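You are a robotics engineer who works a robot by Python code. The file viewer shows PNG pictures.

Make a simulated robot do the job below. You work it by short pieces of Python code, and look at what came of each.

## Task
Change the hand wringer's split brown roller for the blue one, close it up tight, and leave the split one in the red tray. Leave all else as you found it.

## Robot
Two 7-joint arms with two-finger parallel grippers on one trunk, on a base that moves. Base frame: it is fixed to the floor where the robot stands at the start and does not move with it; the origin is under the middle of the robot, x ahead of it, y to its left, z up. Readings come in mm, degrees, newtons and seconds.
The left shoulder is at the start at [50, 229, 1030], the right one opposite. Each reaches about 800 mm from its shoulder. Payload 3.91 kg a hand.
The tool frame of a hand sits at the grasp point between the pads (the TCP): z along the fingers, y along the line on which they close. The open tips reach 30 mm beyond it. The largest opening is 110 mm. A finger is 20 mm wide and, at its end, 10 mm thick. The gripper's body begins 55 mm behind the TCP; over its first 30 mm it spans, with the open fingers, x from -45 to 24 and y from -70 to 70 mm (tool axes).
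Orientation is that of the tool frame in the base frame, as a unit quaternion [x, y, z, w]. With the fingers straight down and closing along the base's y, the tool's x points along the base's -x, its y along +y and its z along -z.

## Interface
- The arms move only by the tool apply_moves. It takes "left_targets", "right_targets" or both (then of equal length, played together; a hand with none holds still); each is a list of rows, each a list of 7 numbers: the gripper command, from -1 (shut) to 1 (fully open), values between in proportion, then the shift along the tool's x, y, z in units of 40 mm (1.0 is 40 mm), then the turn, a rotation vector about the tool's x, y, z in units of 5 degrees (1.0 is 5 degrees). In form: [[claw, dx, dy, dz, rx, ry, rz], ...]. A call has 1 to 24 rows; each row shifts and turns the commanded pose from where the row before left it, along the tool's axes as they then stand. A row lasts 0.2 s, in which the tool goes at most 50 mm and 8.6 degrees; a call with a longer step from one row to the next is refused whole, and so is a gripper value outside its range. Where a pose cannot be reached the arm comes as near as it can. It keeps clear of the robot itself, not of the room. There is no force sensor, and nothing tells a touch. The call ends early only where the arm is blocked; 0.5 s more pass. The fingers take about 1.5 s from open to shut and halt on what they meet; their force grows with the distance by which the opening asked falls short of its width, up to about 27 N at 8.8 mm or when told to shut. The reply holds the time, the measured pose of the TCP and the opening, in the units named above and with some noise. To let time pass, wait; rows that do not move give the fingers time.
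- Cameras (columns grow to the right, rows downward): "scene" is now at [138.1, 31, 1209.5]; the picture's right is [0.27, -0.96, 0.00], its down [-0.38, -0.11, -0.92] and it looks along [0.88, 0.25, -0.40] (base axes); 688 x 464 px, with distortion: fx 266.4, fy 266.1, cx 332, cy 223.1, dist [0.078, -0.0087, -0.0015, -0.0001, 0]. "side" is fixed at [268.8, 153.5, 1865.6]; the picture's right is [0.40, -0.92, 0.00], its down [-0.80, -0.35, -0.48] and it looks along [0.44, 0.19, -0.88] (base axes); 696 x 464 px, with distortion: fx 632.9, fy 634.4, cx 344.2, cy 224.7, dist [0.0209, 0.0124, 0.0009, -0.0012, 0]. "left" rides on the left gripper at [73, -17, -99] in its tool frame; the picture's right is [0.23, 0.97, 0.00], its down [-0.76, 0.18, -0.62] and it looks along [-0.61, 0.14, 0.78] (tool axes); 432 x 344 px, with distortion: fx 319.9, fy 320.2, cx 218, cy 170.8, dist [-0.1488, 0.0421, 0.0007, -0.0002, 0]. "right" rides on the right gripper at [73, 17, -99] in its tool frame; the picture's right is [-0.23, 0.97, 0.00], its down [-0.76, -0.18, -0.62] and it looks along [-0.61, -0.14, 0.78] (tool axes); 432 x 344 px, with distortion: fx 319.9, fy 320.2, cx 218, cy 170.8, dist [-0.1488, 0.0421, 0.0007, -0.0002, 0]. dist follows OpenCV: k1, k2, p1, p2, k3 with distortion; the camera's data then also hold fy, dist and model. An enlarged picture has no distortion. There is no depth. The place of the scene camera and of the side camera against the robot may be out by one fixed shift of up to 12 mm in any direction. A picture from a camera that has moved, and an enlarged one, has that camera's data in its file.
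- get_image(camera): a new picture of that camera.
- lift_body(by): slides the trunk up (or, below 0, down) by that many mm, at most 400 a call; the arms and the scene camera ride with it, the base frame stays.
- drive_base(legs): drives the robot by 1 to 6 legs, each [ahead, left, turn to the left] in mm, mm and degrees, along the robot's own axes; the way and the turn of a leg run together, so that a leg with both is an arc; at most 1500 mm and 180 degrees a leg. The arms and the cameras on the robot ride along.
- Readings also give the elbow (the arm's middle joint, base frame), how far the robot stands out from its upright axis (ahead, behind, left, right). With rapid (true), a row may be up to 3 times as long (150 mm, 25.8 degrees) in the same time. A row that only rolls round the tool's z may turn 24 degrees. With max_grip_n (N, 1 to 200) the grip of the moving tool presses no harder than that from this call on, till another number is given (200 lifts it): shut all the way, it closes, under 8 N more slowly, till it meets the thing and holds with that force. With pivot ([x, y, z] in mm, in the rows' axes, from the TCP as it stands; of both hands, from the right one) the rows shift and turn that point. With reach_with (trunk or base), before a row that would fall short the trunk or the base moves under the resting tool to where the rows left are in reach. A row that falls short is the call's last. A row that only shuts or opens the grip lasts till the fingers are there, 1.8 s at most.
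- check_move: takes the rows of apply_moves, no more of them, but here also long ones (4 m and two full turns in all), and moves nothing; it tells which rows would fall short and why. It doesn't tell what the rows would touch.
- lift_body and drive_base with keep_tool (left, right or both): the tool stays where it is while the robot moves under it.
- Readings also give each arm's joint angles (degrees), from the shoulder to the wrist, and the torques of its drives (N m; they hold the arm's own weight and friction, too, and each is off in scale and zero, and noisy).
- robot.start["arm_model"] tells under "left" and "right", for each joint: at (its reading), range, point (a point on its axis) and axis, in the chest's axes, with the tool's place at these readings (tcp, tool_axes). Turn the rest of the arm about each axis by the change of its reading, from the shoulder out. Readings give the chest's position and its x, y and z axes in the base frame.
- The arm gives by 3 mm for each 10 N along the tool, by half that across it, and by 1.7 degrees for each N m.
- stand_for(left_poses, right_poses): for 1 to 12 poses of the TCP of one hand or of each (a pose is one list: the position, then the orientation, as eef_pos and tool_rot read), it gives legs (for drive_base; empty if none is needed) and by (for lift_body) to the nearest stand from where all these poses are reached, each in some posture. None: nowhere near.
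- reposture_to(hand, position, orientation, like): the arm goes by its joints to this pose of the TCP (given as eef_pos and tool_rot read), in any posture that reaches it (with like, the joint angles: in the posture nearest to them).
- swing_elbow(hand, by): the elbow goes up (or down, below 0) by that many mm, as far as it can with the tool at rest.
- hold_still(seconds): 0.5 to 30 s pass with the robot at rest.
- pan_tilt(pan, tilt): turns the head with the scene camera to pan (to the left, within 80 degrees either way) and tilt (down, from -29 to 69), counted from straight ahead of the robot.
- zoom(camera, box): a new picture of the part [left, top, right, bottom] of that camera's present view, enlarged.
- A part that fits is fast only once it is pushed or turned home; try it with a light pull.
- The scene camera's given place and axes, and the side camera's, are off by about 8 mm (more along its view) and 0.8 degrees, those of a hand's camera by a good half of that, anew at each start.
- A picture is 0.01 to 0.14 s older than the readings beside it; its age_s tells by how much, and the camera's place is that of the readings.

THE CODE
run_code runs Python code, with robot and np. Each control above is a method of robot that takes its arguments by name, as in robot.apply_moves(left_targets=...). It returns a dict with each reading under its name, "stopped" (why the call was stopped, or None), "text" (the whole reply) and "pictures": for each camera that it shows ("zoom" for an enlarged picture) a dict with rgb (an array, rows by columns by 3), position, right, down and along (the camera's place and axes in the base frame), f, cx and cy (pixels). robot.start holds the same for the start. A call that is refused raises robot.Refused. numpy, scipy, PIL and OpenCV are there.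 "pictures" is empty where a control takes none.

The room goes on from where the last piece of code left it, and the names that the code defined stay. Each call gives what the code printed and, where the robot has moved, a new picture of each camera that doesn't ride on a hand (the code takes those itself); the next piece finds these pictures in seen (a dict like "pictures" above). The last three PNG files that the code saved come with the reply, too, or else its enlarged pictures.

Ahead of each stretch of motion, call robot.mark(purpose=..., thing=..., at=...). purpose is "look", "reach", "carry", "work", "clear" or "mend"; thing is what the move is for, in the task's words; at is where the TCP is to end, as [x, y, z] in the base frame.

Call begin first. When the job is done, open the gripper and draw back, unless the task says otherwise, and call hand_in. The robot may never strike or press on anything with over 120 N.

Request:
begin()

```text
The code runs in /workdir/runs/start0.
time: 0.0
left_eef_pos: [463.5, 367.5, 1100.6]
left_tool_rot: [0.0, 1.0, 0.0, 0.0]
left_width: 110.2
left_joint angles: [-29.2, 136.7, 39.7, 74.8, 128.4, -100.0, 15.9]
left_joint torques: [10.65, 6.05, 5.0, -3.3, 0.04, -0.01, 0.06]
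left_elbow: [177.7, 432.7, 1225.9]
right_eef_pos: [287.3, -16.6, 1164.7]
right_tool_rot: [0.0, 1.0, 0.0, 0.0]
right_width: 109.9
right_joint angles: [127.1, 13.9, -69.0, 91.4, 130.7, -114.0, 93.5]
right_joint torques: [10.64, 0.35, 2.88, -3.67, 0.01, 0.07, 0.06]
right_elbow: [290.7, -288.0, 1220.7]
trunk travel left (down, up): [-250.0, 253.0]
robot x, y, heading: [0.6, 3.5, -0.2]
stands out: [509.0, 295.0, 504.0, 350.0]
chest position: [0.5, -0.4, 1030.1]
chest axes: [[1.0, 0.0, 0.0], [0.0, 1.0, 0.0], [0.0, 0.0, 1.0]]
head pan, tilt: [15.9, 23.4]
at 0 s; pictures: scene, side
```

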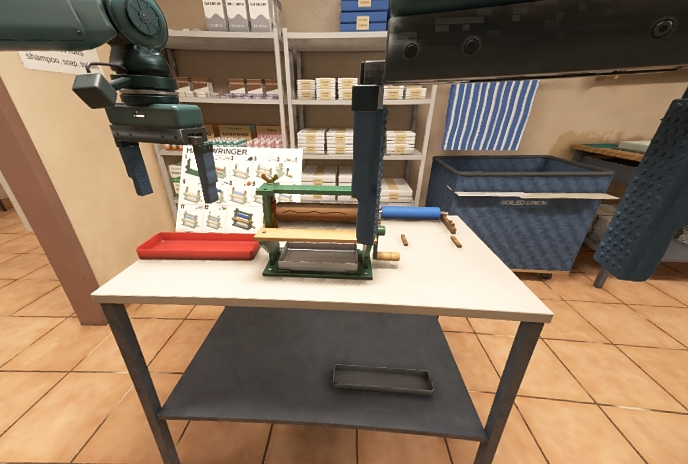

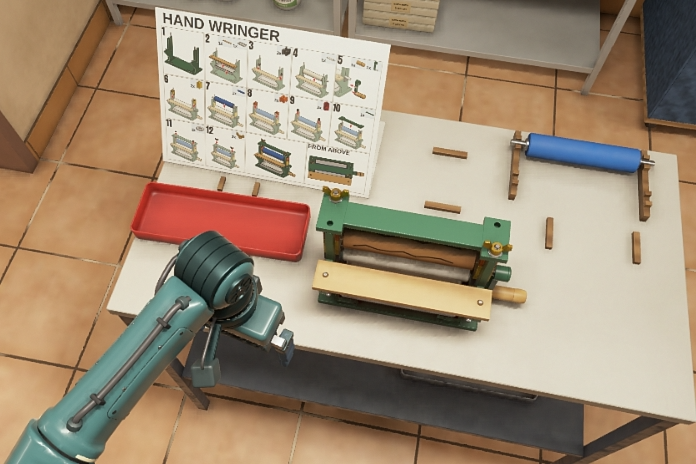

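```python
from PIL import Image
import json
print(robot.start.keys())
def save(p,name,scale=1):
    im=Image.fromarray(np.asarray(p['rgb']).astype(np.uint8))
    if scale!=1: im=im.resize((int(im.width*scale),int(im.height*scale)),Image.LANCZOS)
    im.save(name)
    return im.size
r=robot.zoom(camera='side',box=[150,0,400,200]); print(r['text']); z1=r['pictures']['zoom']; print(save(z1,'z1.png'))
r=robot.zoom(camera='side',box=[300,170,540,340]); z2=r['pictures']['zoom']; print(save(z2,'z2.png'))
r=robot.zoom(camera='scene',box=[240,160,420,290]); z3=r['pictures']['zoom']; print(save(z3,'z3.png'))
print({k:v for k,v in z1.items() if k!='rgb'})
```

```text
dict_keys(['stopped', 'text', 'time', 'left_eef_pos', 'left_tool_rot', 'left_width', 'left_joint angles', 'left_joint torques', 'left_elbow', 'right_eef_pos', 'right_tool_rot', 'right_width', 'right_joint angles', 'right_joint torques', 'right_elbow', 'trunk travel left (down, up)', 'robot x, y, heading', 'stands out', 'chest position', 'chest axes', 'head pan, tilt', 'pictures', 'arm_model'])
2.31 times; it has an f, cx and cy of its own
(696, 460)
(696, 460)
(688, 459)
{'position': array([ 268.8,  153.5, 1865.6]), 'right': array([ 0.3971, -0.9178,  0.    ]), 'down': array([-0.8048, -0.3482, -0.4807]), 'along': array([ 0.4411,  0.1909, -0.8769]), 'f': 1461.1, 'cx': 506.9, 'cy': 516.5, 'age_s': 0.05}
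at 0 s; pictures: z1.png, z2.png, z3.png
```

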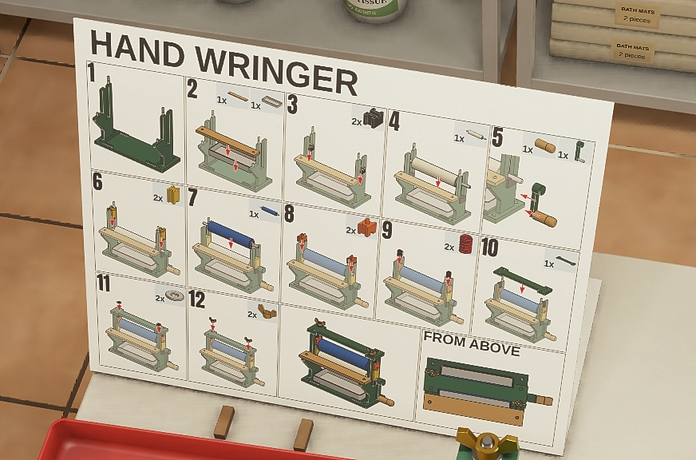

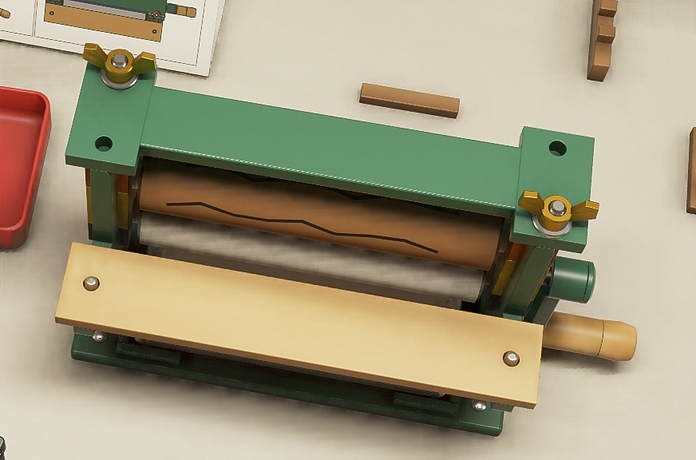

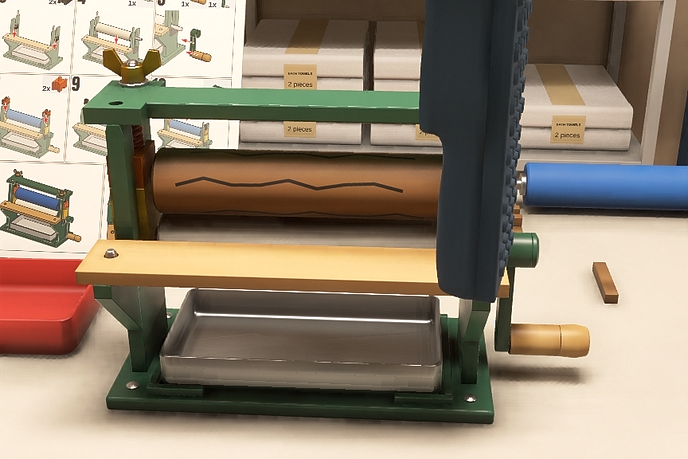

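```python
def zoom(cam,box,name,scale=1):
    r=robot.zoom(camera=cam,box=box); p=r['pictures']['zoom']; save(p,name,scale); return p
zoom('side',[160,75,270,148],'z1.png',1.5)
zoom('side',[265,75,375,148],'z2.png',1.5)
zoom('side',[160,115,270,188],'z3.png',1.5)
```

```text
at 0 s; pictures: z1.png, z2.png, z3.png
```

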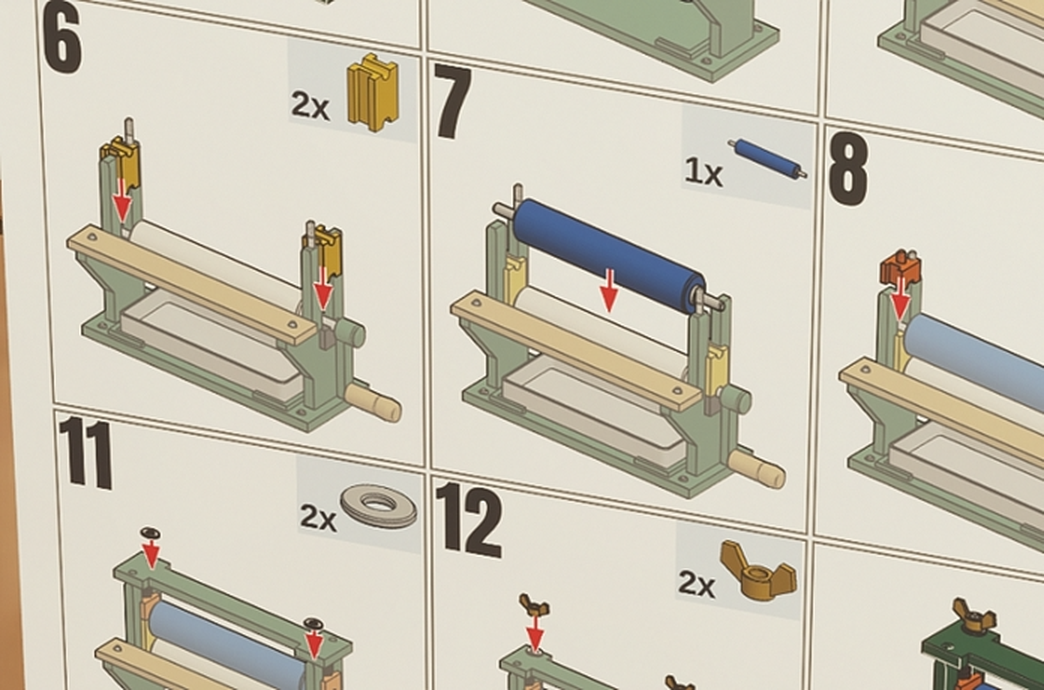

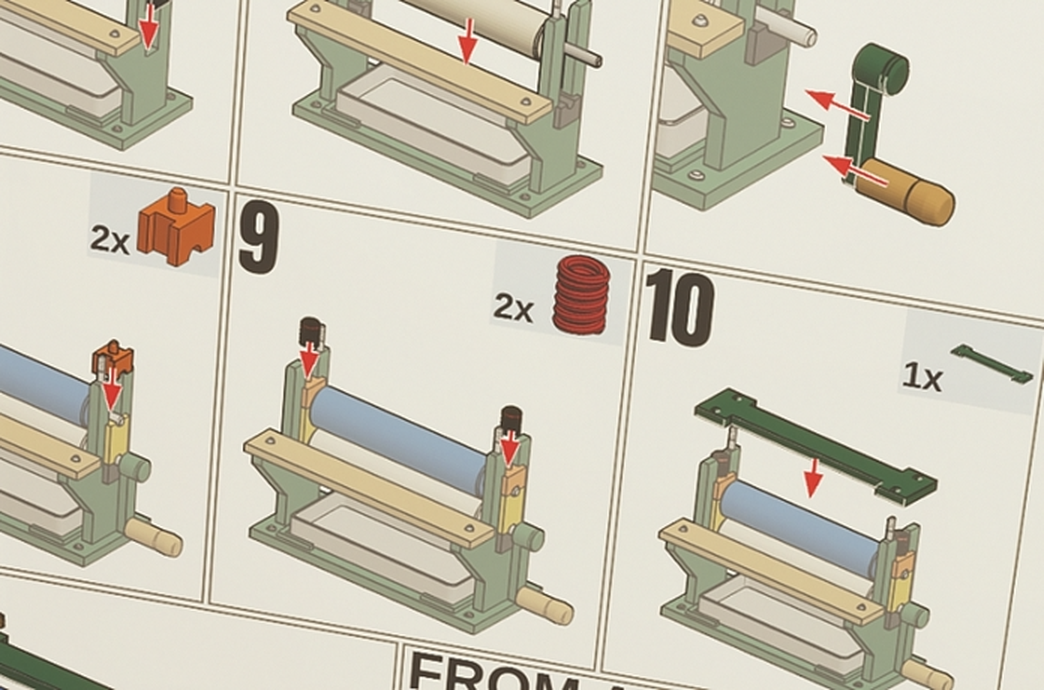

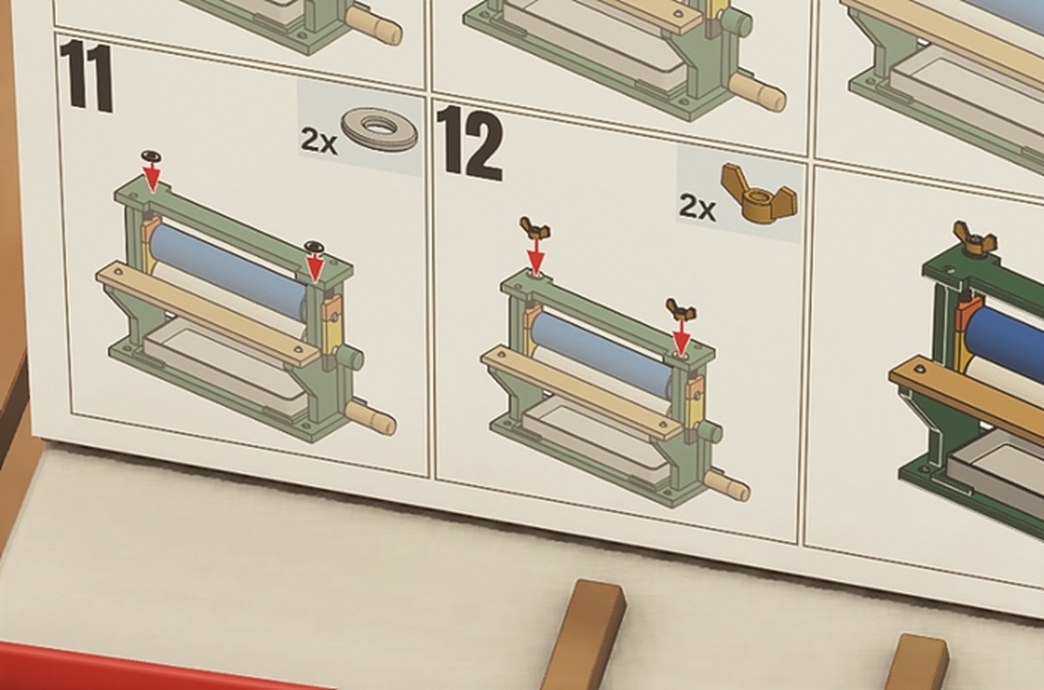

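```python
zoom('side',[250,125,370,205],'z1.png',1.5)
zoom('side',[290,175,390,245],'z2.png',1.5)
zoom('side',[445,205,545,275],'z3.png',1.5)
```

```text
at 0 s; pictures: z1.png, z2.png, z3.png
```

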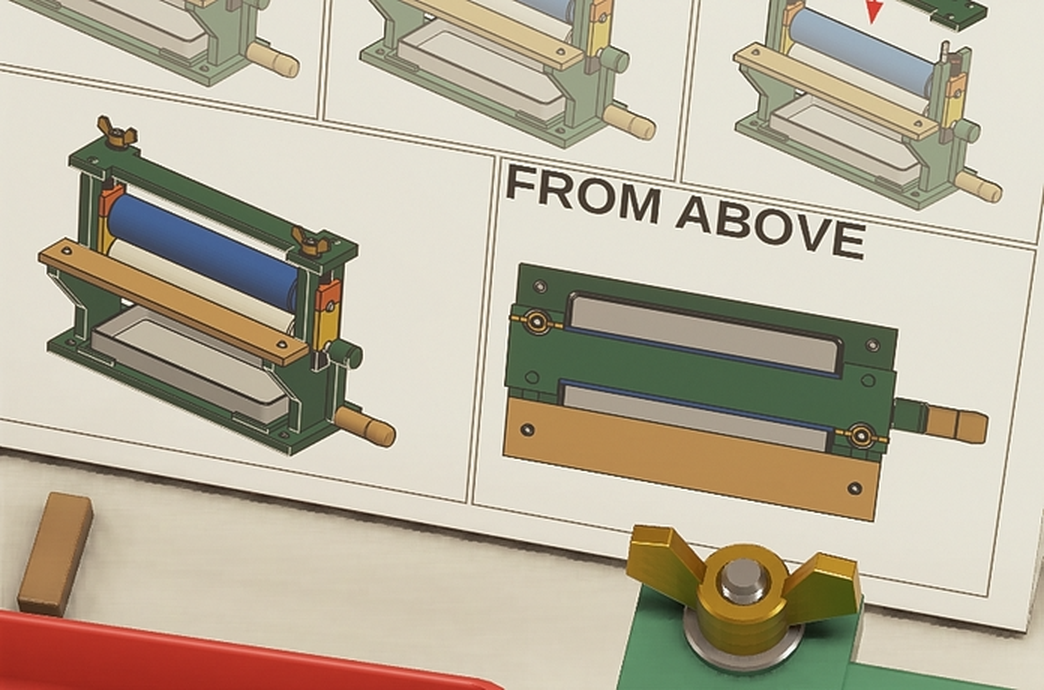

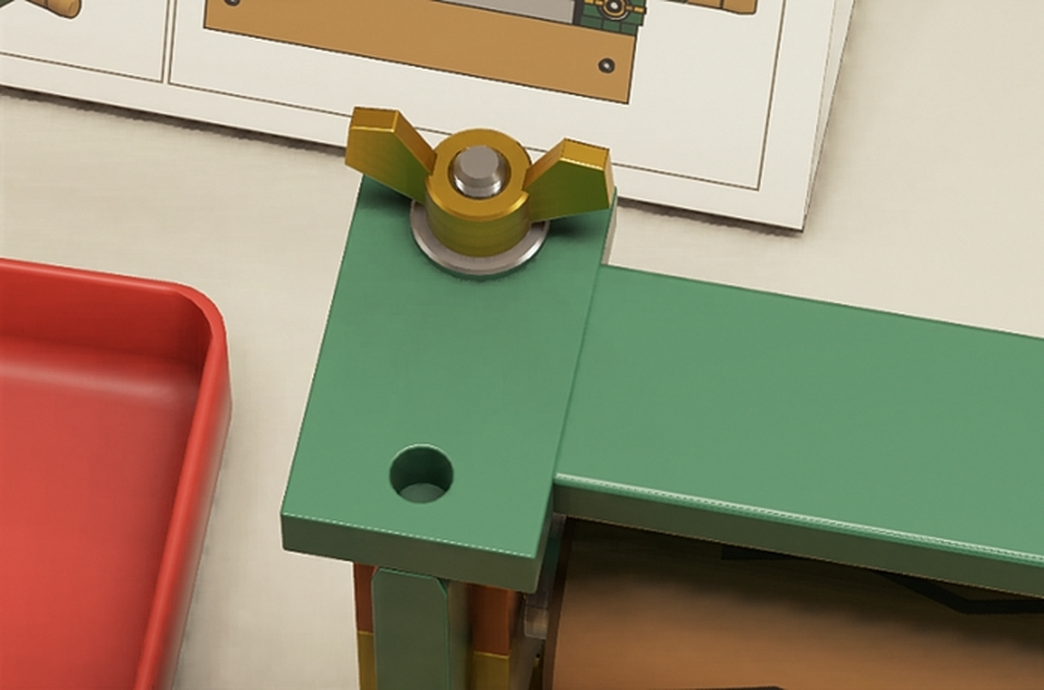

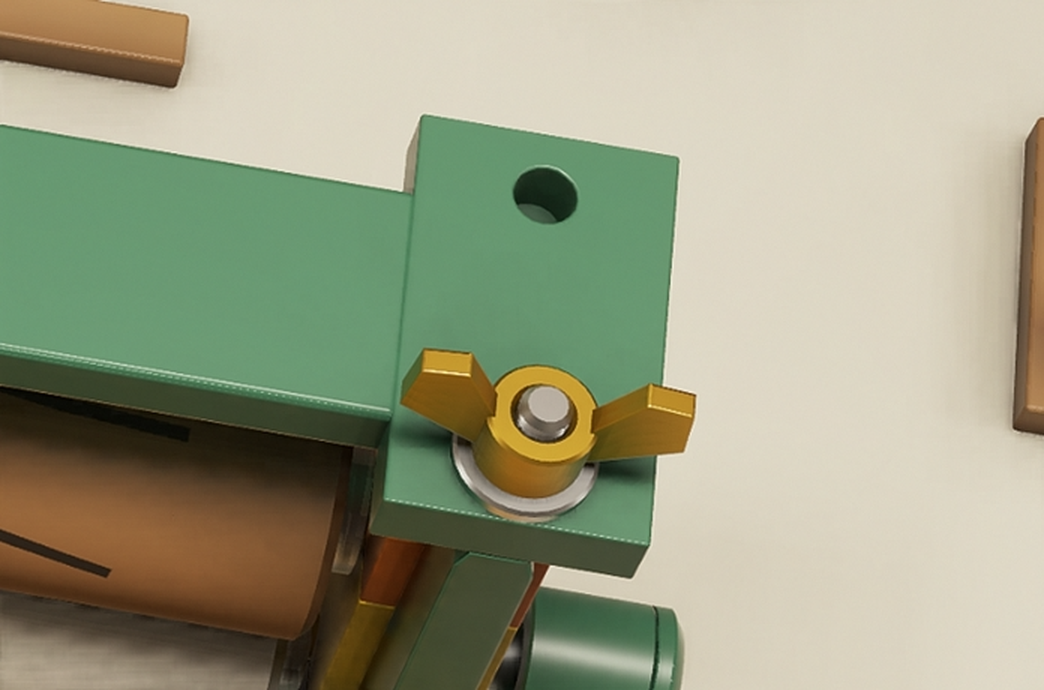

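```python
zoom('side',[410,110,690,290],'z1.png',1.5)
zoom('scene',[245,160,325,230],'z2.png',1.5)
zoom('scene',[370,190,480,270],'z3.png',1.5)
print(json.dumps(robot.start['arm_model'],default=lambda o:o.tolist()))
for k,p in robot.start['pictures'].items(): print(k,{a:b for a,b in p.items() if a!='rgb'})
```

```text
{"left": {"at": [-29.18, 136.73, 39.72, 74.8, 128.36, -100.0, 15.85], "range": [[-66.0, 170.0], [-23.0, 147.0], [-147.0, 147.0], [2.0, 144.0], [-164.0, 164.0], [-115.0, 115.0], [-172.0, 172.0]], "point": [[50.0, 164.6, 0.0], [50.0, 229.0, 0.0], [83.0, 292.7, 59.1], [177.8, 432.2, 197.2], [270.9, 422.0, 226.2], [464.1, 367.0, 261.7], [464.1, 367.0, 206.7]], "axis": [[0.0, -1.0, 0.0], [0.8731, 0.0, -0.4875], [-0.355, -0.6854, -0.6358], [0.301, 0.5601, -0.7718], [-0.9472, 0.2694, -0.1739], [-0.2735, -0.9619, -0.0006], [-0.0004, -0.0005, 1.0]], "slides": [false, false, false, false, false, false, false], "tcp": [464.2, 367.1, 71.7], "tool_axes": [[-1.0, 0.0004, -0.0004], [0.0004, 1.0, 0.0005], [0.0004, 0.0005, -1.0]]}, "right": {"at": [127.12, 13.93, -68.99, 91.39, 130.71, -114.03, 93.5], "range": [[-66.0, 170.0], [-23.0, 147.0], [-147.0, 147.0], [2.0, 144.0], [-164.0, 164.0], [-115.0, 115.0], [-172.0, 172.0]], "point": [[50.0, -164.6, 0.0], [50.0, -229.0, 0.0], [122.0, -251.4, 54.5], [289.2, -285.5, 190.0], [299.3, -202.4, 241.0], [287.9, -16.4, 324.1], [287.9, -16.4, 269.1]], "axis": [[0.0, -1.0, 0.0], [0.6034, 0.0, -0.7974], [0.7739, -0.2408, 0.5857], [-0.6322, -0.348, 0.6923], [-0.0558, 0.9116, 0.4073], [0.9981, 0.0611, -0.0001], [-0.0001, 0.0, -1.0]], "slides": [false, false, false, false, false, false, false], "tcp": [287.9, -16.4, 134.1], "tool_axes": [[-1.0, 0.0, 0.0001], [0.0, 1.0, 0.0], [-0.0001, 0.0, -1.0]]}}
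scene {'position': array([ 138.1,   31. , 1209.5]), 'right': array([ 0.2741, -0.9617,  0.    ]), 'down': array([-0.3827, -0.1091, -0.9174]), 'along': array([ 0.8823,  0.2515, -0.3979]), 'f': 266.4, 'cx': 332.0, 'cy': 223.1, 'fy': 266.1, 'dist': array([ 0.078 , -0.0087, -0.0015, -0.0001,  0.    ]), 'model': 'radial', 'age_s': 0.044}
right {'position': array([ 2.1600e+02, -2.0000e-01,  1.2608e+03]), 'right': array([0.227 , 0.9738, 0.    ]), 'down': array([ 0.762 , -0.1777,  0.6227]), 'along': array([ 0.6064, -0.1413, -0.7825]), 'f': 319.9, 'cx': 218.0, 'cy': 170.8, 'fy': 320.2, 'dist': array([-0.1488,  0.0421,  0.0007, -0.0002,  0.    ]), 'model': 'radial', 'age_s': 0.02}
left {'position': array([ 392.2,  349.5, 1200.6]), 'right': array([-0.2263,  0.974 ,  0.0014]), 'down': array([0.7617, 0.176 , 0.6236]), 'along': array([ 0.6072,  0.1421, -0.7817]), 'f': 319.9, 'cx': 218.0, 'cy': 170.8, 'fy': 320.2, 'dist': array([-0.1488,  0.0421,  0.0007, -0.0002,  0.    ]), 'model': 'radial', 'age_s': 0.03}
side {'position': array([ 268.8,  153.5, 1865.6]), 'right': array([ 0.3971, -0.9178,  0.    ]), 'down': array([-0.8048, -0.3482, -0.4807]), 'along': array([ 0.4411,  0.1909, -0.8769]), 'f': 632.9, 'cx': 344.2, 'cy': 224.7, 'fy': 634.4, 'dist': array([ 0.0209,  0.0124,  0.0009, -0.0012,  0.    ]), 'model': 'radial', 'age_s': 0.05}
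at 0 s; pictures: z1.png, z2.png, z3.png
```

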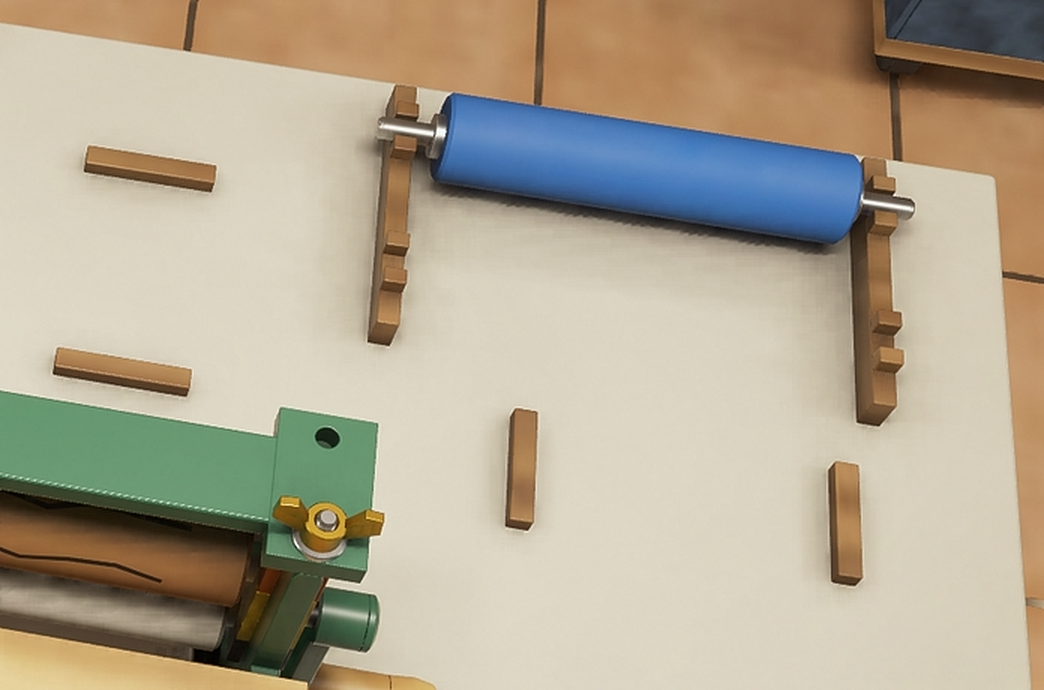

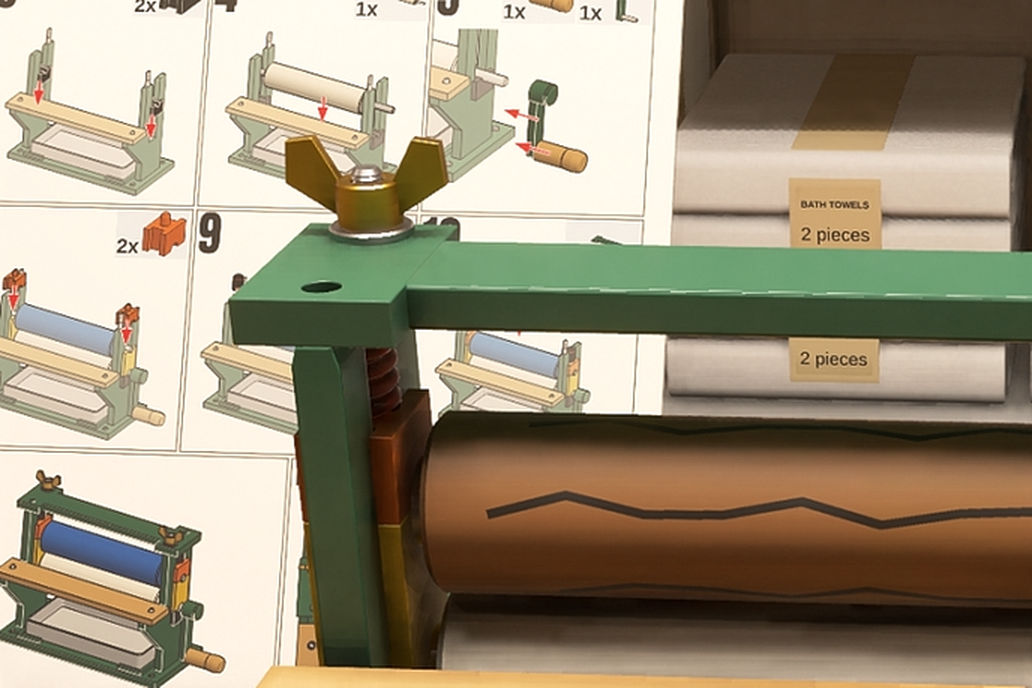

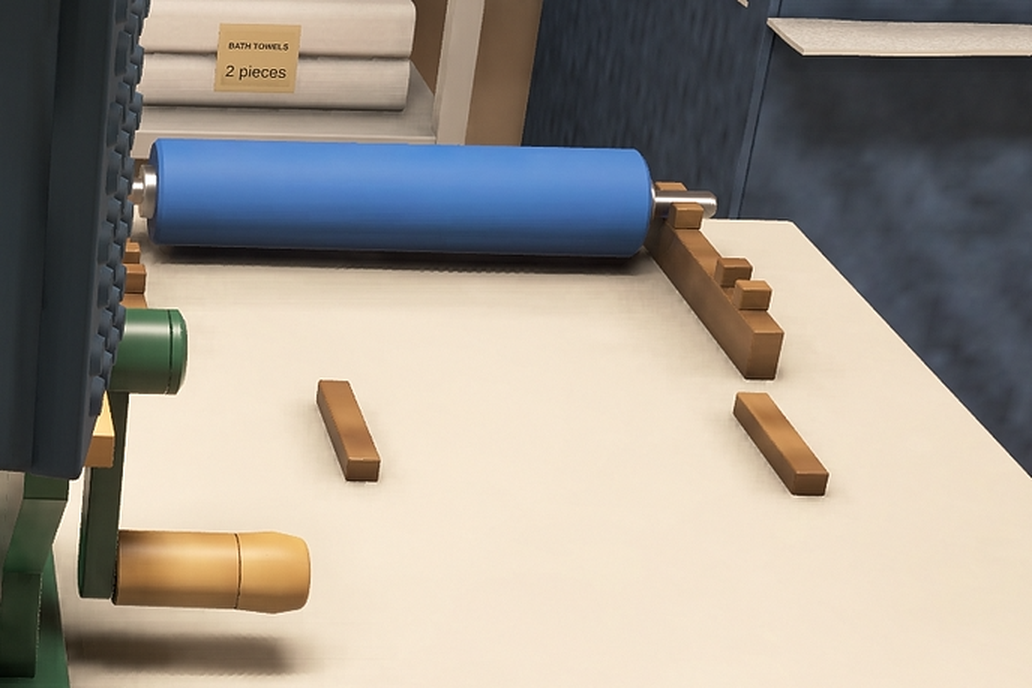

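```python
def pic(cam,name=None,scale=2):
    r=robot.get_image(camera=cam); p=r['pictures'][cam]
    if name: save(p,name,scale)
    return p
L0=pic('left','l.png'); R0=pic('right','r.png'); S0=pic('scene','s.png'); D0=pic('side')
```

```text
at 0 s; pictures: l.png, r.png, s.png
```

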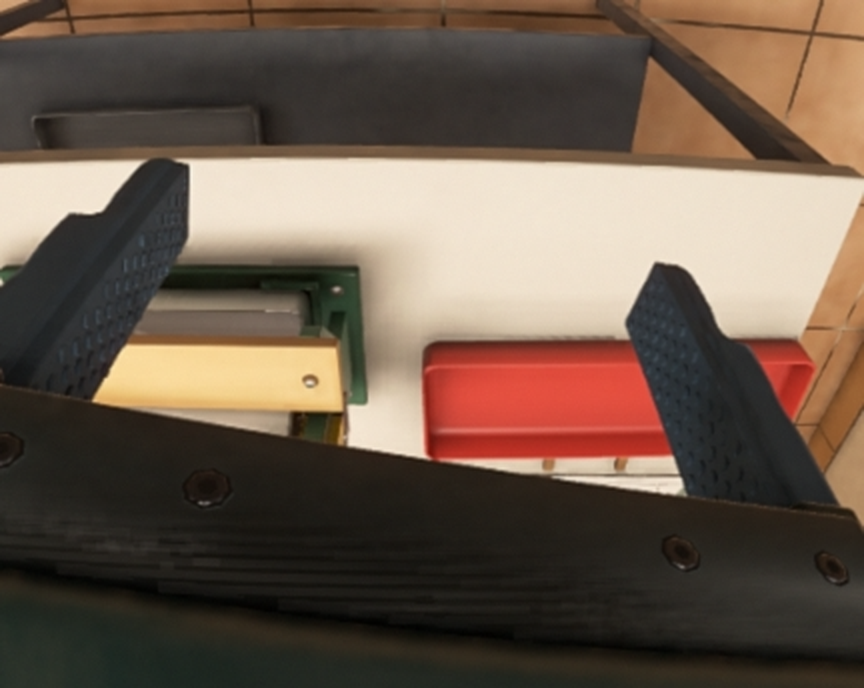

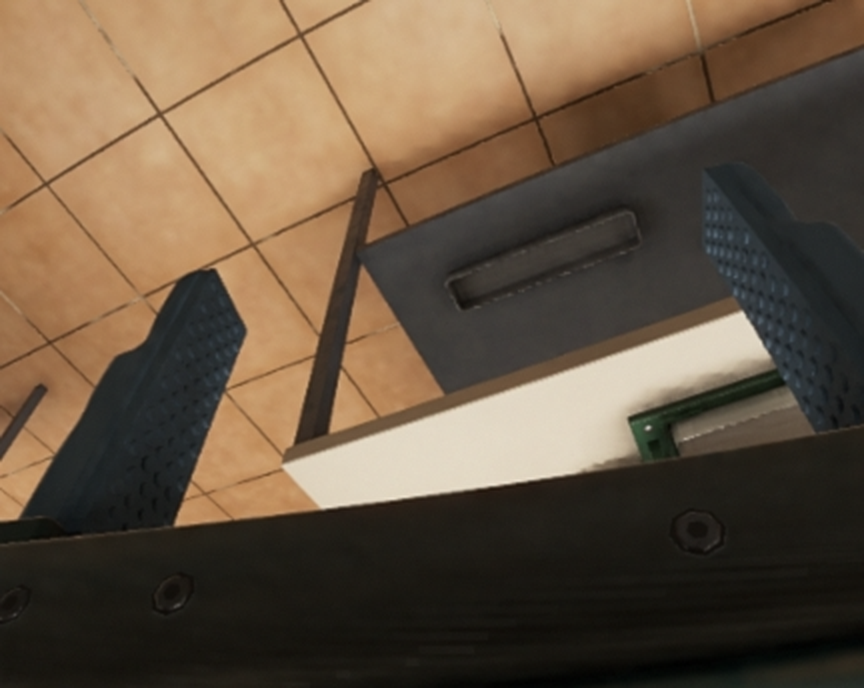

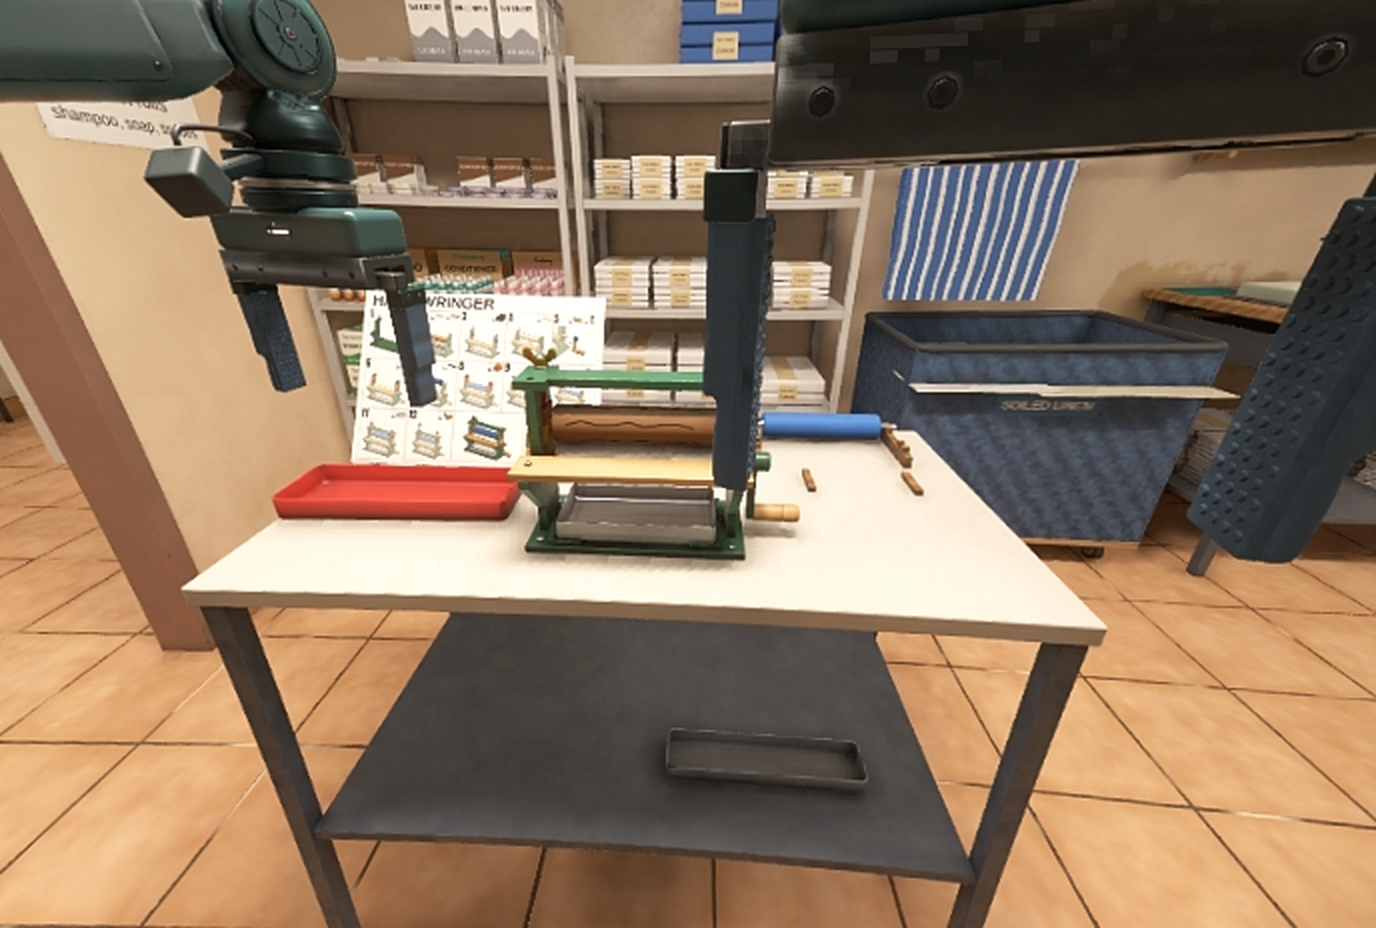

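```python
import cv2
from scipy.spatial.transform import Rotation as Rot
from scipy.optimize import least_squares
np.set_printoptions(precision=2,suppress=True,linewidth=150)
def camR(p):
    M=np.array([p['right'],p['down'],p['along']],float)
    U,_,Vt=np.linalg.svd(M); return U@Vt   # rows: cam axes
def Kof(p):
    return np.array([[p['f'],0,p['cx']],[0,p.get('fy',p['f']),p['cy']],[0,0,1.]])
def Dof(p):
    d=p.get('dist'); return np.zeros(5) if d is None else np.asarray(d,float)
def ray(p,u,v,s=1):
    u=(u+.5)/s-.5; v=(v+.5)/s-.5
    n=cv2.undistortPointsIter(np.array([[[u,v]]],float),Kof(p),Dof(p),None,None,(cv2.TERM_CRITERIA_COUNT|cv2.TERM_CRITERIA_EPS,50,1e-9))[0,0]
    d=camR(p).T@np.array([n[0],n[1],1.]); return np.array(p['position'],float),d/np.linalg.norm(d)
def proj(p,X,s=1):
    X=np.atleast_2d(np.array(X,float)); Xc=(X-p['position'])@camR(p).T
    uv=cv2.projectPoints(Xc,np.zeros(3),np.zeros(3),Kof(p),Dof(p))[0][:,0]
    return (uv+.5)*s-.5
def tri(*rays):
    A=np.zeros((3,3));b=np.zeros(3)
    for o,d in rays:
        M=np.eye(3)-np.outer(d,d);A+=M;b+=M@o
    X=np.linalg.solve(A,b)
    return X,[float(np.linalg.norm(np.cross(X-o,d))) for o,d in rays]
def onz(r,z):
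    o,d=r; return o+d*(z-o[2])/d[2]
ZA=zoom('side',[290,175,390,245],'z2.png',1.5)
ZB=zoom('scene',[245,160,325,230],'z1.png',1.5)
ZC=zoom('side',[445,205,545,275],'z3.png',1.5)
ZD=robot.zoom(camera='side',box=[410,110,690,290])['pictures']['zoom']
ZE=robot.zoom(camera='scene',box=[370,190,480,270])['pictures']['zoom']
ZF=robot.zoom(camera='side',box=[300,170,540,340])['pictures']['zoom']
ZG=robot.zoom(camera='scene',box=[240,160,420,290])['pictures']['zoom']
print('stud L top',tri(ray(ZA,478,163,1.5),ray(ZB,365,170,1.5)))
print('hole L',tri(ray(ZA,421,473,1.5),ray(ZB,321,287,1.5)))
print('bar corner FL',tri(ray(ZA,282,514,1.5),ray(ZB,229,300,1.5)))
print('bar corner FL2',tri(ray(ZA,534,557,1.5),ray(ZB,391,303,1.5)))
print('board screw L',tri(ray(ZF,91,283),ray(ZG,111,252)))
print('base screw L',tri(ray(ZF,98,337),ray(ZG,131,384)))
print('base screw R',tri(ray(ZF,480,406),ray(ZG,470,398)))
print('blue shaft R end',tri(ray(ZD,912,208,1.5),ray(ZE,714,204,1.5)))
print('batten1 near top',tri(ray(ZD,519,514,1.5),ray(ZE,363,460,1.5)))
print('batten2 near top',tri(ray(ZD,848,568,1.5),ray(ZE,811,474,1.5)))
print('table FL',tri(ray(D0,107,309),ray(S0,183,589,2)))
print('table BR',tri(ray(ZD,995,177,1.5),ray(ZE,790,221,1.5)))
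```

```text
stud L top (array([ 728.82,  363.93, 1048.05]), [2.6615450672180487, 2.661545067218061])
hole L (array([ 684.53,  354.09, 1030.41]), [2.7265264810844405, 2.726526481084406])
bar corner FL (array([ 669.98,  370.67, 1029.95]), [2.820555458065542, 2.820555458065689])
bar corner FL2 (array([ 678.33,  332.41, 1029.93]), [2.88767328357112, 2.887673283571182])
board screw L (array([640.72, 343.99, 940.54]), [3.262544318863476, 3.2625443188633168])
base screw L (array([652.44, 347.21, 828.72]), [3.5368953018878257, 3.536895301888022])
base screw R (array([704.66, 106.11, 828.02]), [1.7378005340498217, 1.737800534049846])
blue shaft R end (array([1143.5 , -122.85,  846.37]), [2.278011384817872, 2.2780113848178853])
batten1 near top (array([903.67,  15.05, 823.29]), [2.618938489817686, 2.6189384898177264])
batten2 near top (array([ 938.52, -138.99,  822.41]), [2.2050844293451033, 2.2050844293452445])
table FL (array([482.87, 697.64, 809.49]), [5.161341262403956, 5.161341262403657])
table BR (array([1203.78, -166.14,  820.02]), [1.4431129027951441, 1.443112902795422])
at 0 s; pictures: z2.png, z1.png, z3.png
```

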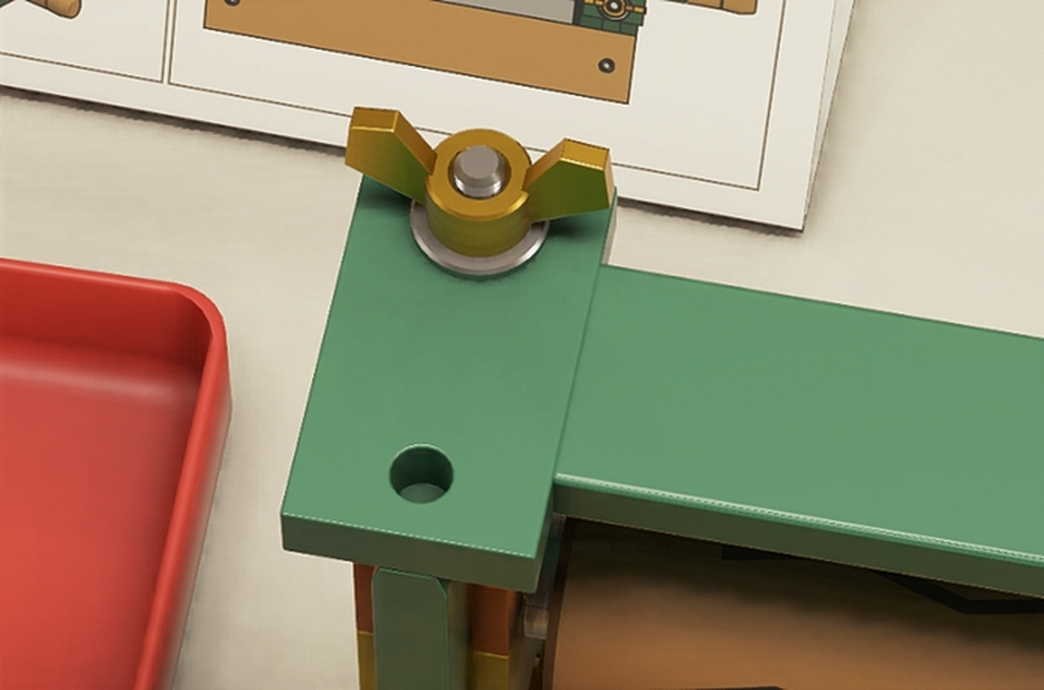

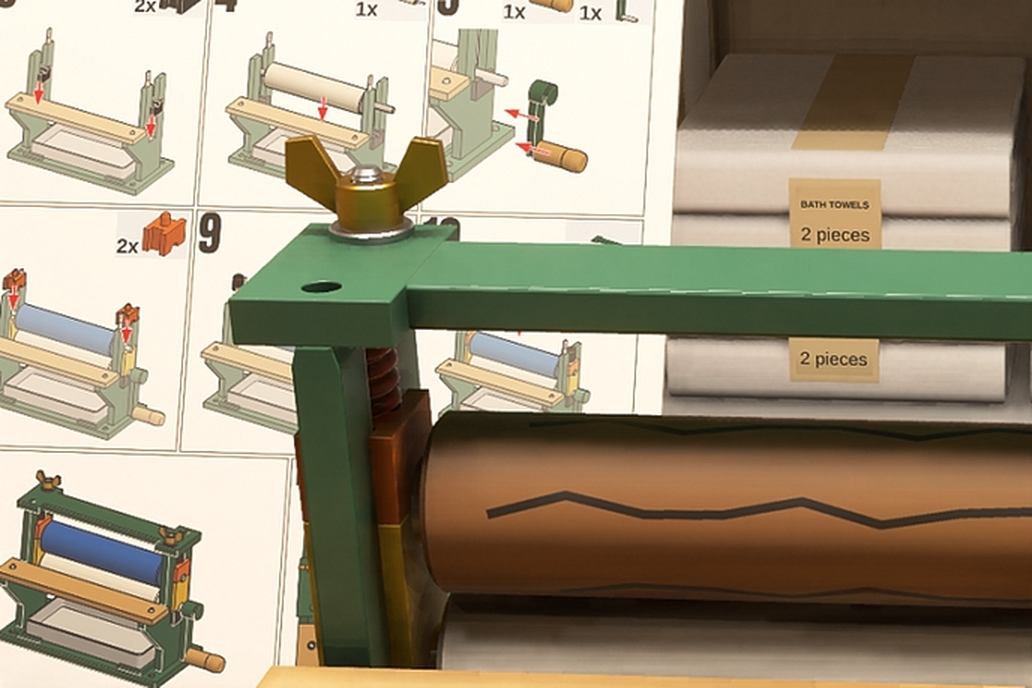

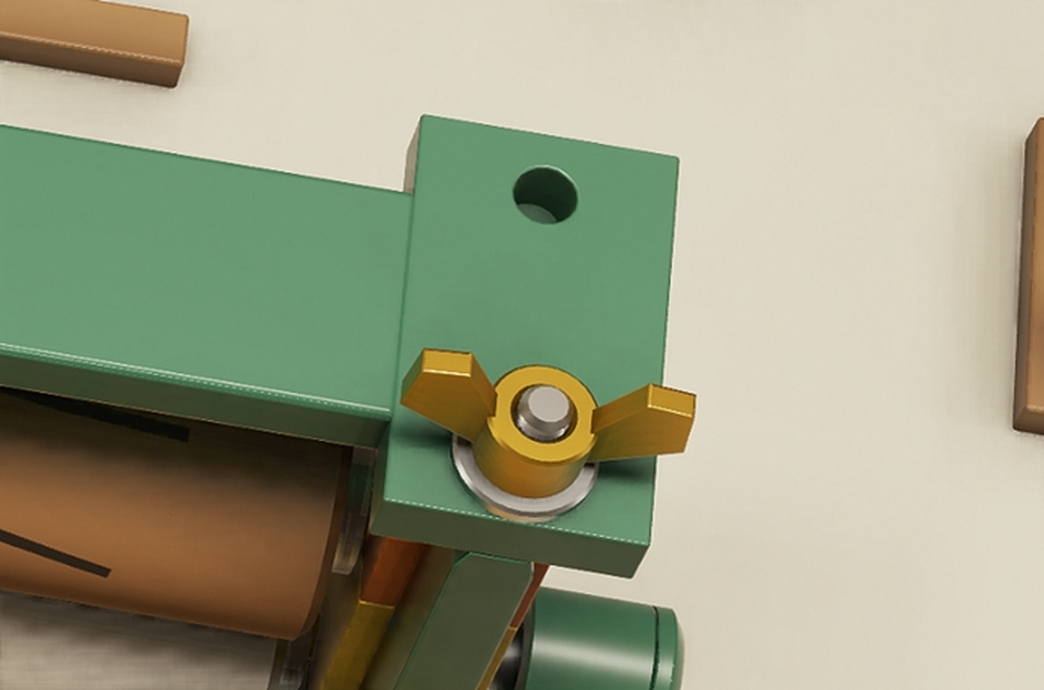

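```python
zt=1030
P={}
P['FL']=onz(ray(ZA,282,514,1.5),zt);P['FL2']=onz(ray(ZA,534,557,1.5),zt);P['holeL']=onz(ray(ZA,421,473,1.5),zt)
P['BL2']=onz(ray(ZA,617,187,1.5),zt)
P['neckLf']=onz(ray(ZA,555,478,1.5),zt);P['neckLb']=onz(ray(ZA,601,265,1.5),zt)
P['holeR']=onz(ray(ZC,545,194,1.5),zt);P['BR']=onz(ray(ZC,679,157,1.5),zt);P['BR2']=onz(ray(ZC,422,115,1.5),zt)
P['FR']=onz(ray(ZC,647,541,1.5),zt);P['FR2']=onz(ray(ZC,382,500,1.5),zt)
P['studL']=onz(ray(ZA,478,163,1.5),1048);P['studR']=onz(ray(ZC,546,405,1.5),1048)
d=P['FL']-P['FR']; yaw=np.degrees(np.arctan2(-d[0],d[1])); print(yaw,np.linalg.norm(d))
C0=(P['holeL']+P['holeR'])/2; print(C0)
Rw=Rot.from_euler('z',yaw,degrees=True).as_matrix()
def tow(X): return Rw.T@(np.array(X)-[C0[0],C0[1],0])
for k,v in P.items(): print(k,v,tow(v))
print('wings L',[tow(onz(ray(ZA,*q,1.5),1058)) for q in [(354,108),(393,110),(567,140),(610,148)]])
print('washer L',[tow(onz(ray(ZA,*q,1.5),1032)) for q in [(411,220),(549,228),(480,271)]])
print('hub L',[tow(onz(ray(ZA,*q,1.5),1045)) for q in [(429,168),(530,175)]])
for q in [(286,141),(314,136),(415,138),(441,141),(286,181),(447,183),(338,185),(396,185),(338,222),(330,231),(414,231),(330,236)]:
    o,dd=ray(ZB,*q,1.5); 
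    o2=tow(o);d2=Rw.T@dd; X=o2+d2*(23-o2[0])/d2[0]; print(q,X)
zT=813
for k,q in dict(FL=(107,309),BR=(677,155),FR=(695,430),trayFL=(131,235),trayFR=(303,261),trayBR=(310,204),trayBL=(147,182),sheetR=(369,199),sheetL=(163,161),b1a=(433,152),b1b=(467,156),b2a=(425,205),b2b=(461,210),b3a=(549,218),b3b=(549,247),b4a=(636,233),b4b=(637,263),r1=(512,199),r2=(645,221),b5=(221,183),b6=(256,189)).items():
    z=zT+(30 if 'tray' in k else 8 if k[0]=='b' else 0)
    X=onz(ray(D0,*q),z); print(k,X,tow(X))
print('blue',tow(onz(ray(ZD,380,127,1.5),846)),tow(onz(ray(ZD,912,208,1.5),846)))
```

```text
12.470554117411309 286.5708798253367
[ 731.99  240.28 1030.  ]
FL [ 668.36  372.99 1030.  ] [ -33.47  143.32 1030.  ]
FL2 [ 676.78  334.86 1030.  ] [ -33.48  104.28 1030.  ]
holeL [ 683.26  356.49 1030.  ] [ -22.49  124.   1030.  ]
BL2 [ 742.15  349.15 1030.  ] [  33.42  104.11 1030.  ]
neckLf [ 690.58  337.38 1030.  ] [ -19.47  103.75 1030.  ]
neckLb [ 728.1   345.85 1030.  ] [  19.    103.92 1030.  ]
holeR [ 780.72  124.06 1030.  ] [  22.49 -124.   1030.  ]
BR [ 795.09  107.11 1030.  ] [  32.86 -143.65 1030.  ]
BR2 [ 786.56  145.42 1030.  ] [  32.8 -104.4 1030. ]
FR [ 730.25   93.18 1030.  ] [ -33.47 -143.25 1030.  ]
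FR2 [ 721.13  131.22 1030.  ] [ -34.15 -104.13 1030.  ]
studL [ 727.45  366.21 1048.  ] [  22.76  123.95 1048.  ]
studR [ 735.76  114.31 1048.  ] [ -23.52 -123.8  1048.  ]
wings L [array([  22.78,  143.1 , 1058.  ]), array([  23.56,  137.19, 1058.  ]), array([  23.3 ,  110.15, 1058.  ]), array([  23.14,  103.47, 1058.  ])]
washer L [array([  20.22,  134.28, 1032.  ]), array([  22.87,  112.9 , 1032.  ]), array([  13.21,  121.92, 1032.  ])]
hub L [array([  22.25,  131.58, 1045.  ]), array([  23.96,  116.07, 1045.  ])]
(286, 141) [  23.    138.13 1055.72]
(314, 136) [  23.    130.78 1057.1 ]
(415, 138) [  23.    104.85 1056.95]
(441, 141) [  23.     98.25 1056.28]
(286, 181) [  23.    139.23 1045.39]
(447, 183) [  23.     97.59 1045.5 ]
(338, 185) [  23.    125.83 1044.55]
(396, 185) [  23.    110.81 1044.78]
(338, 222) [  23.    126.78 1034.88]
(330, 231) [  23.    129.11 1032.48]
(414, 231) [  23.    107.19 1032.83]
(330, 236) [  23.    129.24 1031.16]
FL [477.84 698.68 813.  ] [-149.17  502.48  813.  ]
BR [1210.05 -167.32  813.  ] [ 378.76 -501.21  813.  ]
FR [ 678.96 -280.3   813.  ] [-164.19 -496.85  813.  ]
trayFL [609.73 723.74 843.  ] [-14.98 498.46 843.  ]
trayFR [686.35 414.34 843.  ] [ -6.98 179.82 843.  ]
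trayBR [798.31 452.53 843.  ] [110.59 192.92 843.  ]
trayBL [719.08 758.07 843.  ] [ 99.21 508.37 843.  ]
sheetR [869.49 361.01 813.  ] [160.33  88.19 813.  ]
sheetL [787.6  773.08 813.  ] [169.35 508.22 813.  ]
b1a [1017.6   283.17  821.  ] [288.13 -19.79 821.  ]
b1b [1035.4   217.51  821.  ] [291.33 -87.75 821.  ]
b2a [895.15 255.93 821.  ] [162.69 -19.95 821.  ]
b2b [912.01 189.22 821.  ] [164.75 -88.73 821.  ]
b3a [961.43  31.22 821.  ] [ 178.89 -253.67  821.  ]
b3b [901.49  15.69 821.  ] [ 117.   -255.89  821.  ]
b4a [ 994.25 -124.85  821.  ] [ 177.22 -413.15  821.  ]
b4b [ 933.09 -138.38  821.  ] [ 114.58 -413.15  821.  ]
r1 [979.59 106.61 813.  ] [ 212.9  -183.97  813.  ]
r2 [1032.37 -137.52  813.  ] [ 211.71 -433.74  813.  ]
b5 [783.88 638.09 821.  ] [136.57 377.23 821.  ]
b6 [798.71 569.28 821.  ] [136.19 306.83 821.  ]
blue [ 323.62 -167.94  846.  ] [ 324.01 -441.26  846.  ]
at 0 s; pictures: none, as the robot has not moved
```

```python
robot.mark(purpose='look',thing='base clearance to the table',at=[287,-17,1165])
r=robot.pan_tilt(pan=0,tilt=52)
print(r['text'])
print(r['pictures'].keys())
for q in [(315,831),(970,880)]:
    o,dd=ray(S0,*q,2);o2=tow(o);d2=Rw.T@dd; print(o2+d2*(-135-o2[0])/d2[0])
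```

```text
time: 1.5
left_eef_pos: [463.5, 367.5, 1100.6]
left_tool_rot: [0.0, 1.0, 0.0, 0.0]
left_width: 110.2
left_joint angles: [-29.2, 136.7, 39.7, 74.8, 128.4, -100.0, 15.8]
left_joint torques: [10.58, 5.95, 5.02, -3.31, 0.05, -0.01, 0.08]
left_elbow: [177.7, 432.7, 1225.9]
right_eef_pos: [287.3, -16.6, 1164.7]
right_tool_rot: [0.0, 1.0, 0.0, 0.0]
right_width: 109.9
right_joint angles: [127.1, 13.9, -69.0, 91.4, 130.7, -114.0, 93.5]
right_joint torques: [10.6, 0.56, 2.83, -3.61, 0.01, 0.07, 0.05]
right_elbow: [290.7, -288.0, 1220.7]
trunk travel left (down, up): [-250.0, 253.0]
robot x, y, heading: [0.6, 3.5, -0.2]
stands out: [509.0, 295.0, 504.0, 350.0]
chest position: [0.5, -0.4, 1030.1]
chest axes: [[1.0, 0.0, 0.0], [0.0, 1.0, 0.0], [0.0, 0.0, 1.0]]
head pan, tilt: [-0.1, 52.0]
dict_keys([])
[-135.    454.63  381.97]
[-135.   -460.08  367.63]
at 2 s; pictures: scene, side
```

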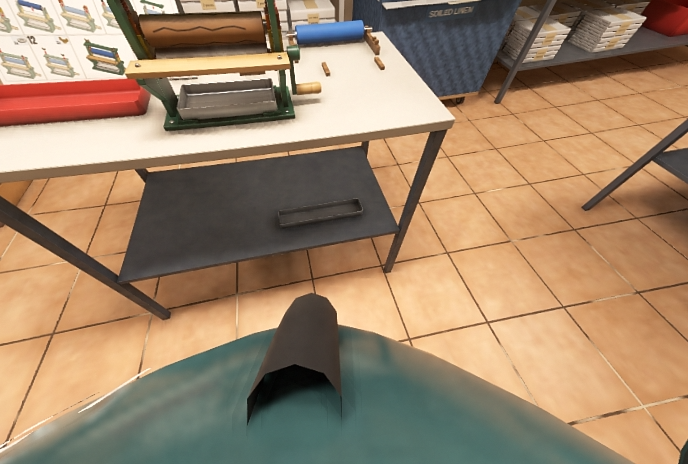

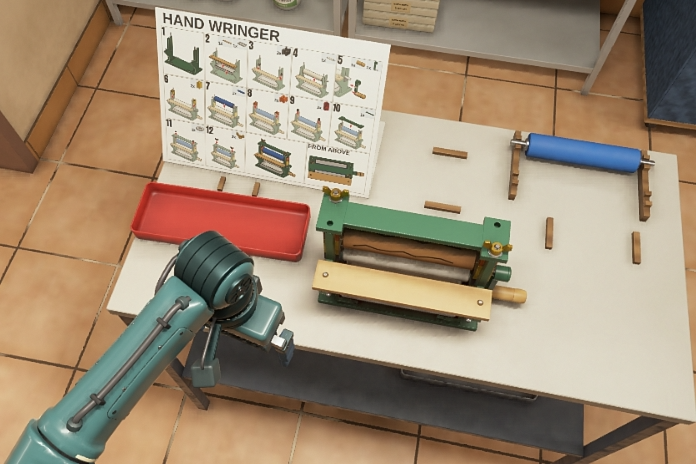

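```python
AM=robot.start['arm_model']
def fk(h,q):
    m=AM[h]; R=np.eye(3); t=np.zeros(3); pts=[]
    for i in range(7):
        a=np.array(m['axis'][i],float);a/=np.linalg.norm(a);p=np.array(m['point'][i],float)
        pts.append(R@p+t)
        Ri=Rot.from_rotvec(a*np.radians(q[i]-m['at'][i])).as_matrix()
        t=R@(p-Ri@p)+t; R=R@Ri
    T=np.array(m['tool_axes'],float).T
    return R@np.array(m['tcp'])+t, R@T, np.array(pts)
def ik(h,pos,R,q0,w=0.002):
    m=AM[h];lo,hi=np.array(m['range']).T
    q0=np.clip(q0,lo+1,hi-1)
    def f(q):
        p,Rq,_=fk(h,q); return np.r_[p-pos,Rot.from_matrix(R.T@Rq).as_rotvec()*200,w*(q-q0)]
    s=least_squares(f,q0,bounds=(lo+.5,hi-.5),max_nfev=60); return s.x,np.linalg.norm(s.fun[:6])
def W(x,y,z): return Rw@np.array([x,y,0.])+[C0[0],C0[1],z]
def Rdown(a=0,tilt=0,side=0):
    # fingers down; a: yaw in wringer frame (0: closing along Yw, camera on the robot's side); tilt: fingers lean away from the robot; side: fingers lean to the left
    return Rw@Rot.from_euler('x',side,degrees=True).as_matrix()@Rot.from_euler('y',-tilt,degrees=True).as_matrix()@Rot.from_euler('z',a,degrees=True).as_matrix()@np.diag([-1.,1,-1])
def pose(p,R): return list(map(float,p))+list(map(float,Rot.from_matrix(R).as_quat()))
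for h in AM:
    _,_,pts=fk(h,AM[h]['at']); print(np.linalg.norm(pts[3]-pts[1]),np.linalg.norm(pts[5]-pts[3]))
    q=np.array(AM[h]['at']);q[3]=2; _,_,pts=fk(h,q); print('max',np.linalg.norm(pts[5]-pts[1]))
for tl in (0,25,35):
    r=robot.stand_for(right_poses=[pose(W(324,-304,850),Rdown(90,tl))]); print(tl,r['text'])
r=robot.stand_for(right_poses=[pose(W(324,-304,850),Rdown(90,30)),pose(W(-23,-124,1060),Rdown(0)),pose(W(0,0,1080),Rdown(90,30))],left_poses=[pose(W(23,124,1060),Rdown(0)),pose(W(45,340,860),Rdown(90))]); print(r['text'])
print(tow([0,0,0]))
```

```text
310.6620672048649 300.63096979519594
max 610.5860915210745
310.6587999719306 300.6647801123371
max 610.6162539431201
0 legs: [[375.0, -300.0, 0.0], [0.0, 0.0, 90.0]]
by: 0.0
25 legs: [[300.0, 75.0, 0.0], [0.0, 0.0, 60.0]]
by: 0.0
35 legs: [[300.0, 0.0, 0.0], [0.0, 0.0, 60.0]]
by: 0.0
legs: [[300.0, 75.0, 0.0], [0.0, 0.0, 30.0]]
by: 0.0
[-766.61  -76.54    0.  ]
at 2 s; pictures: scene, side
```

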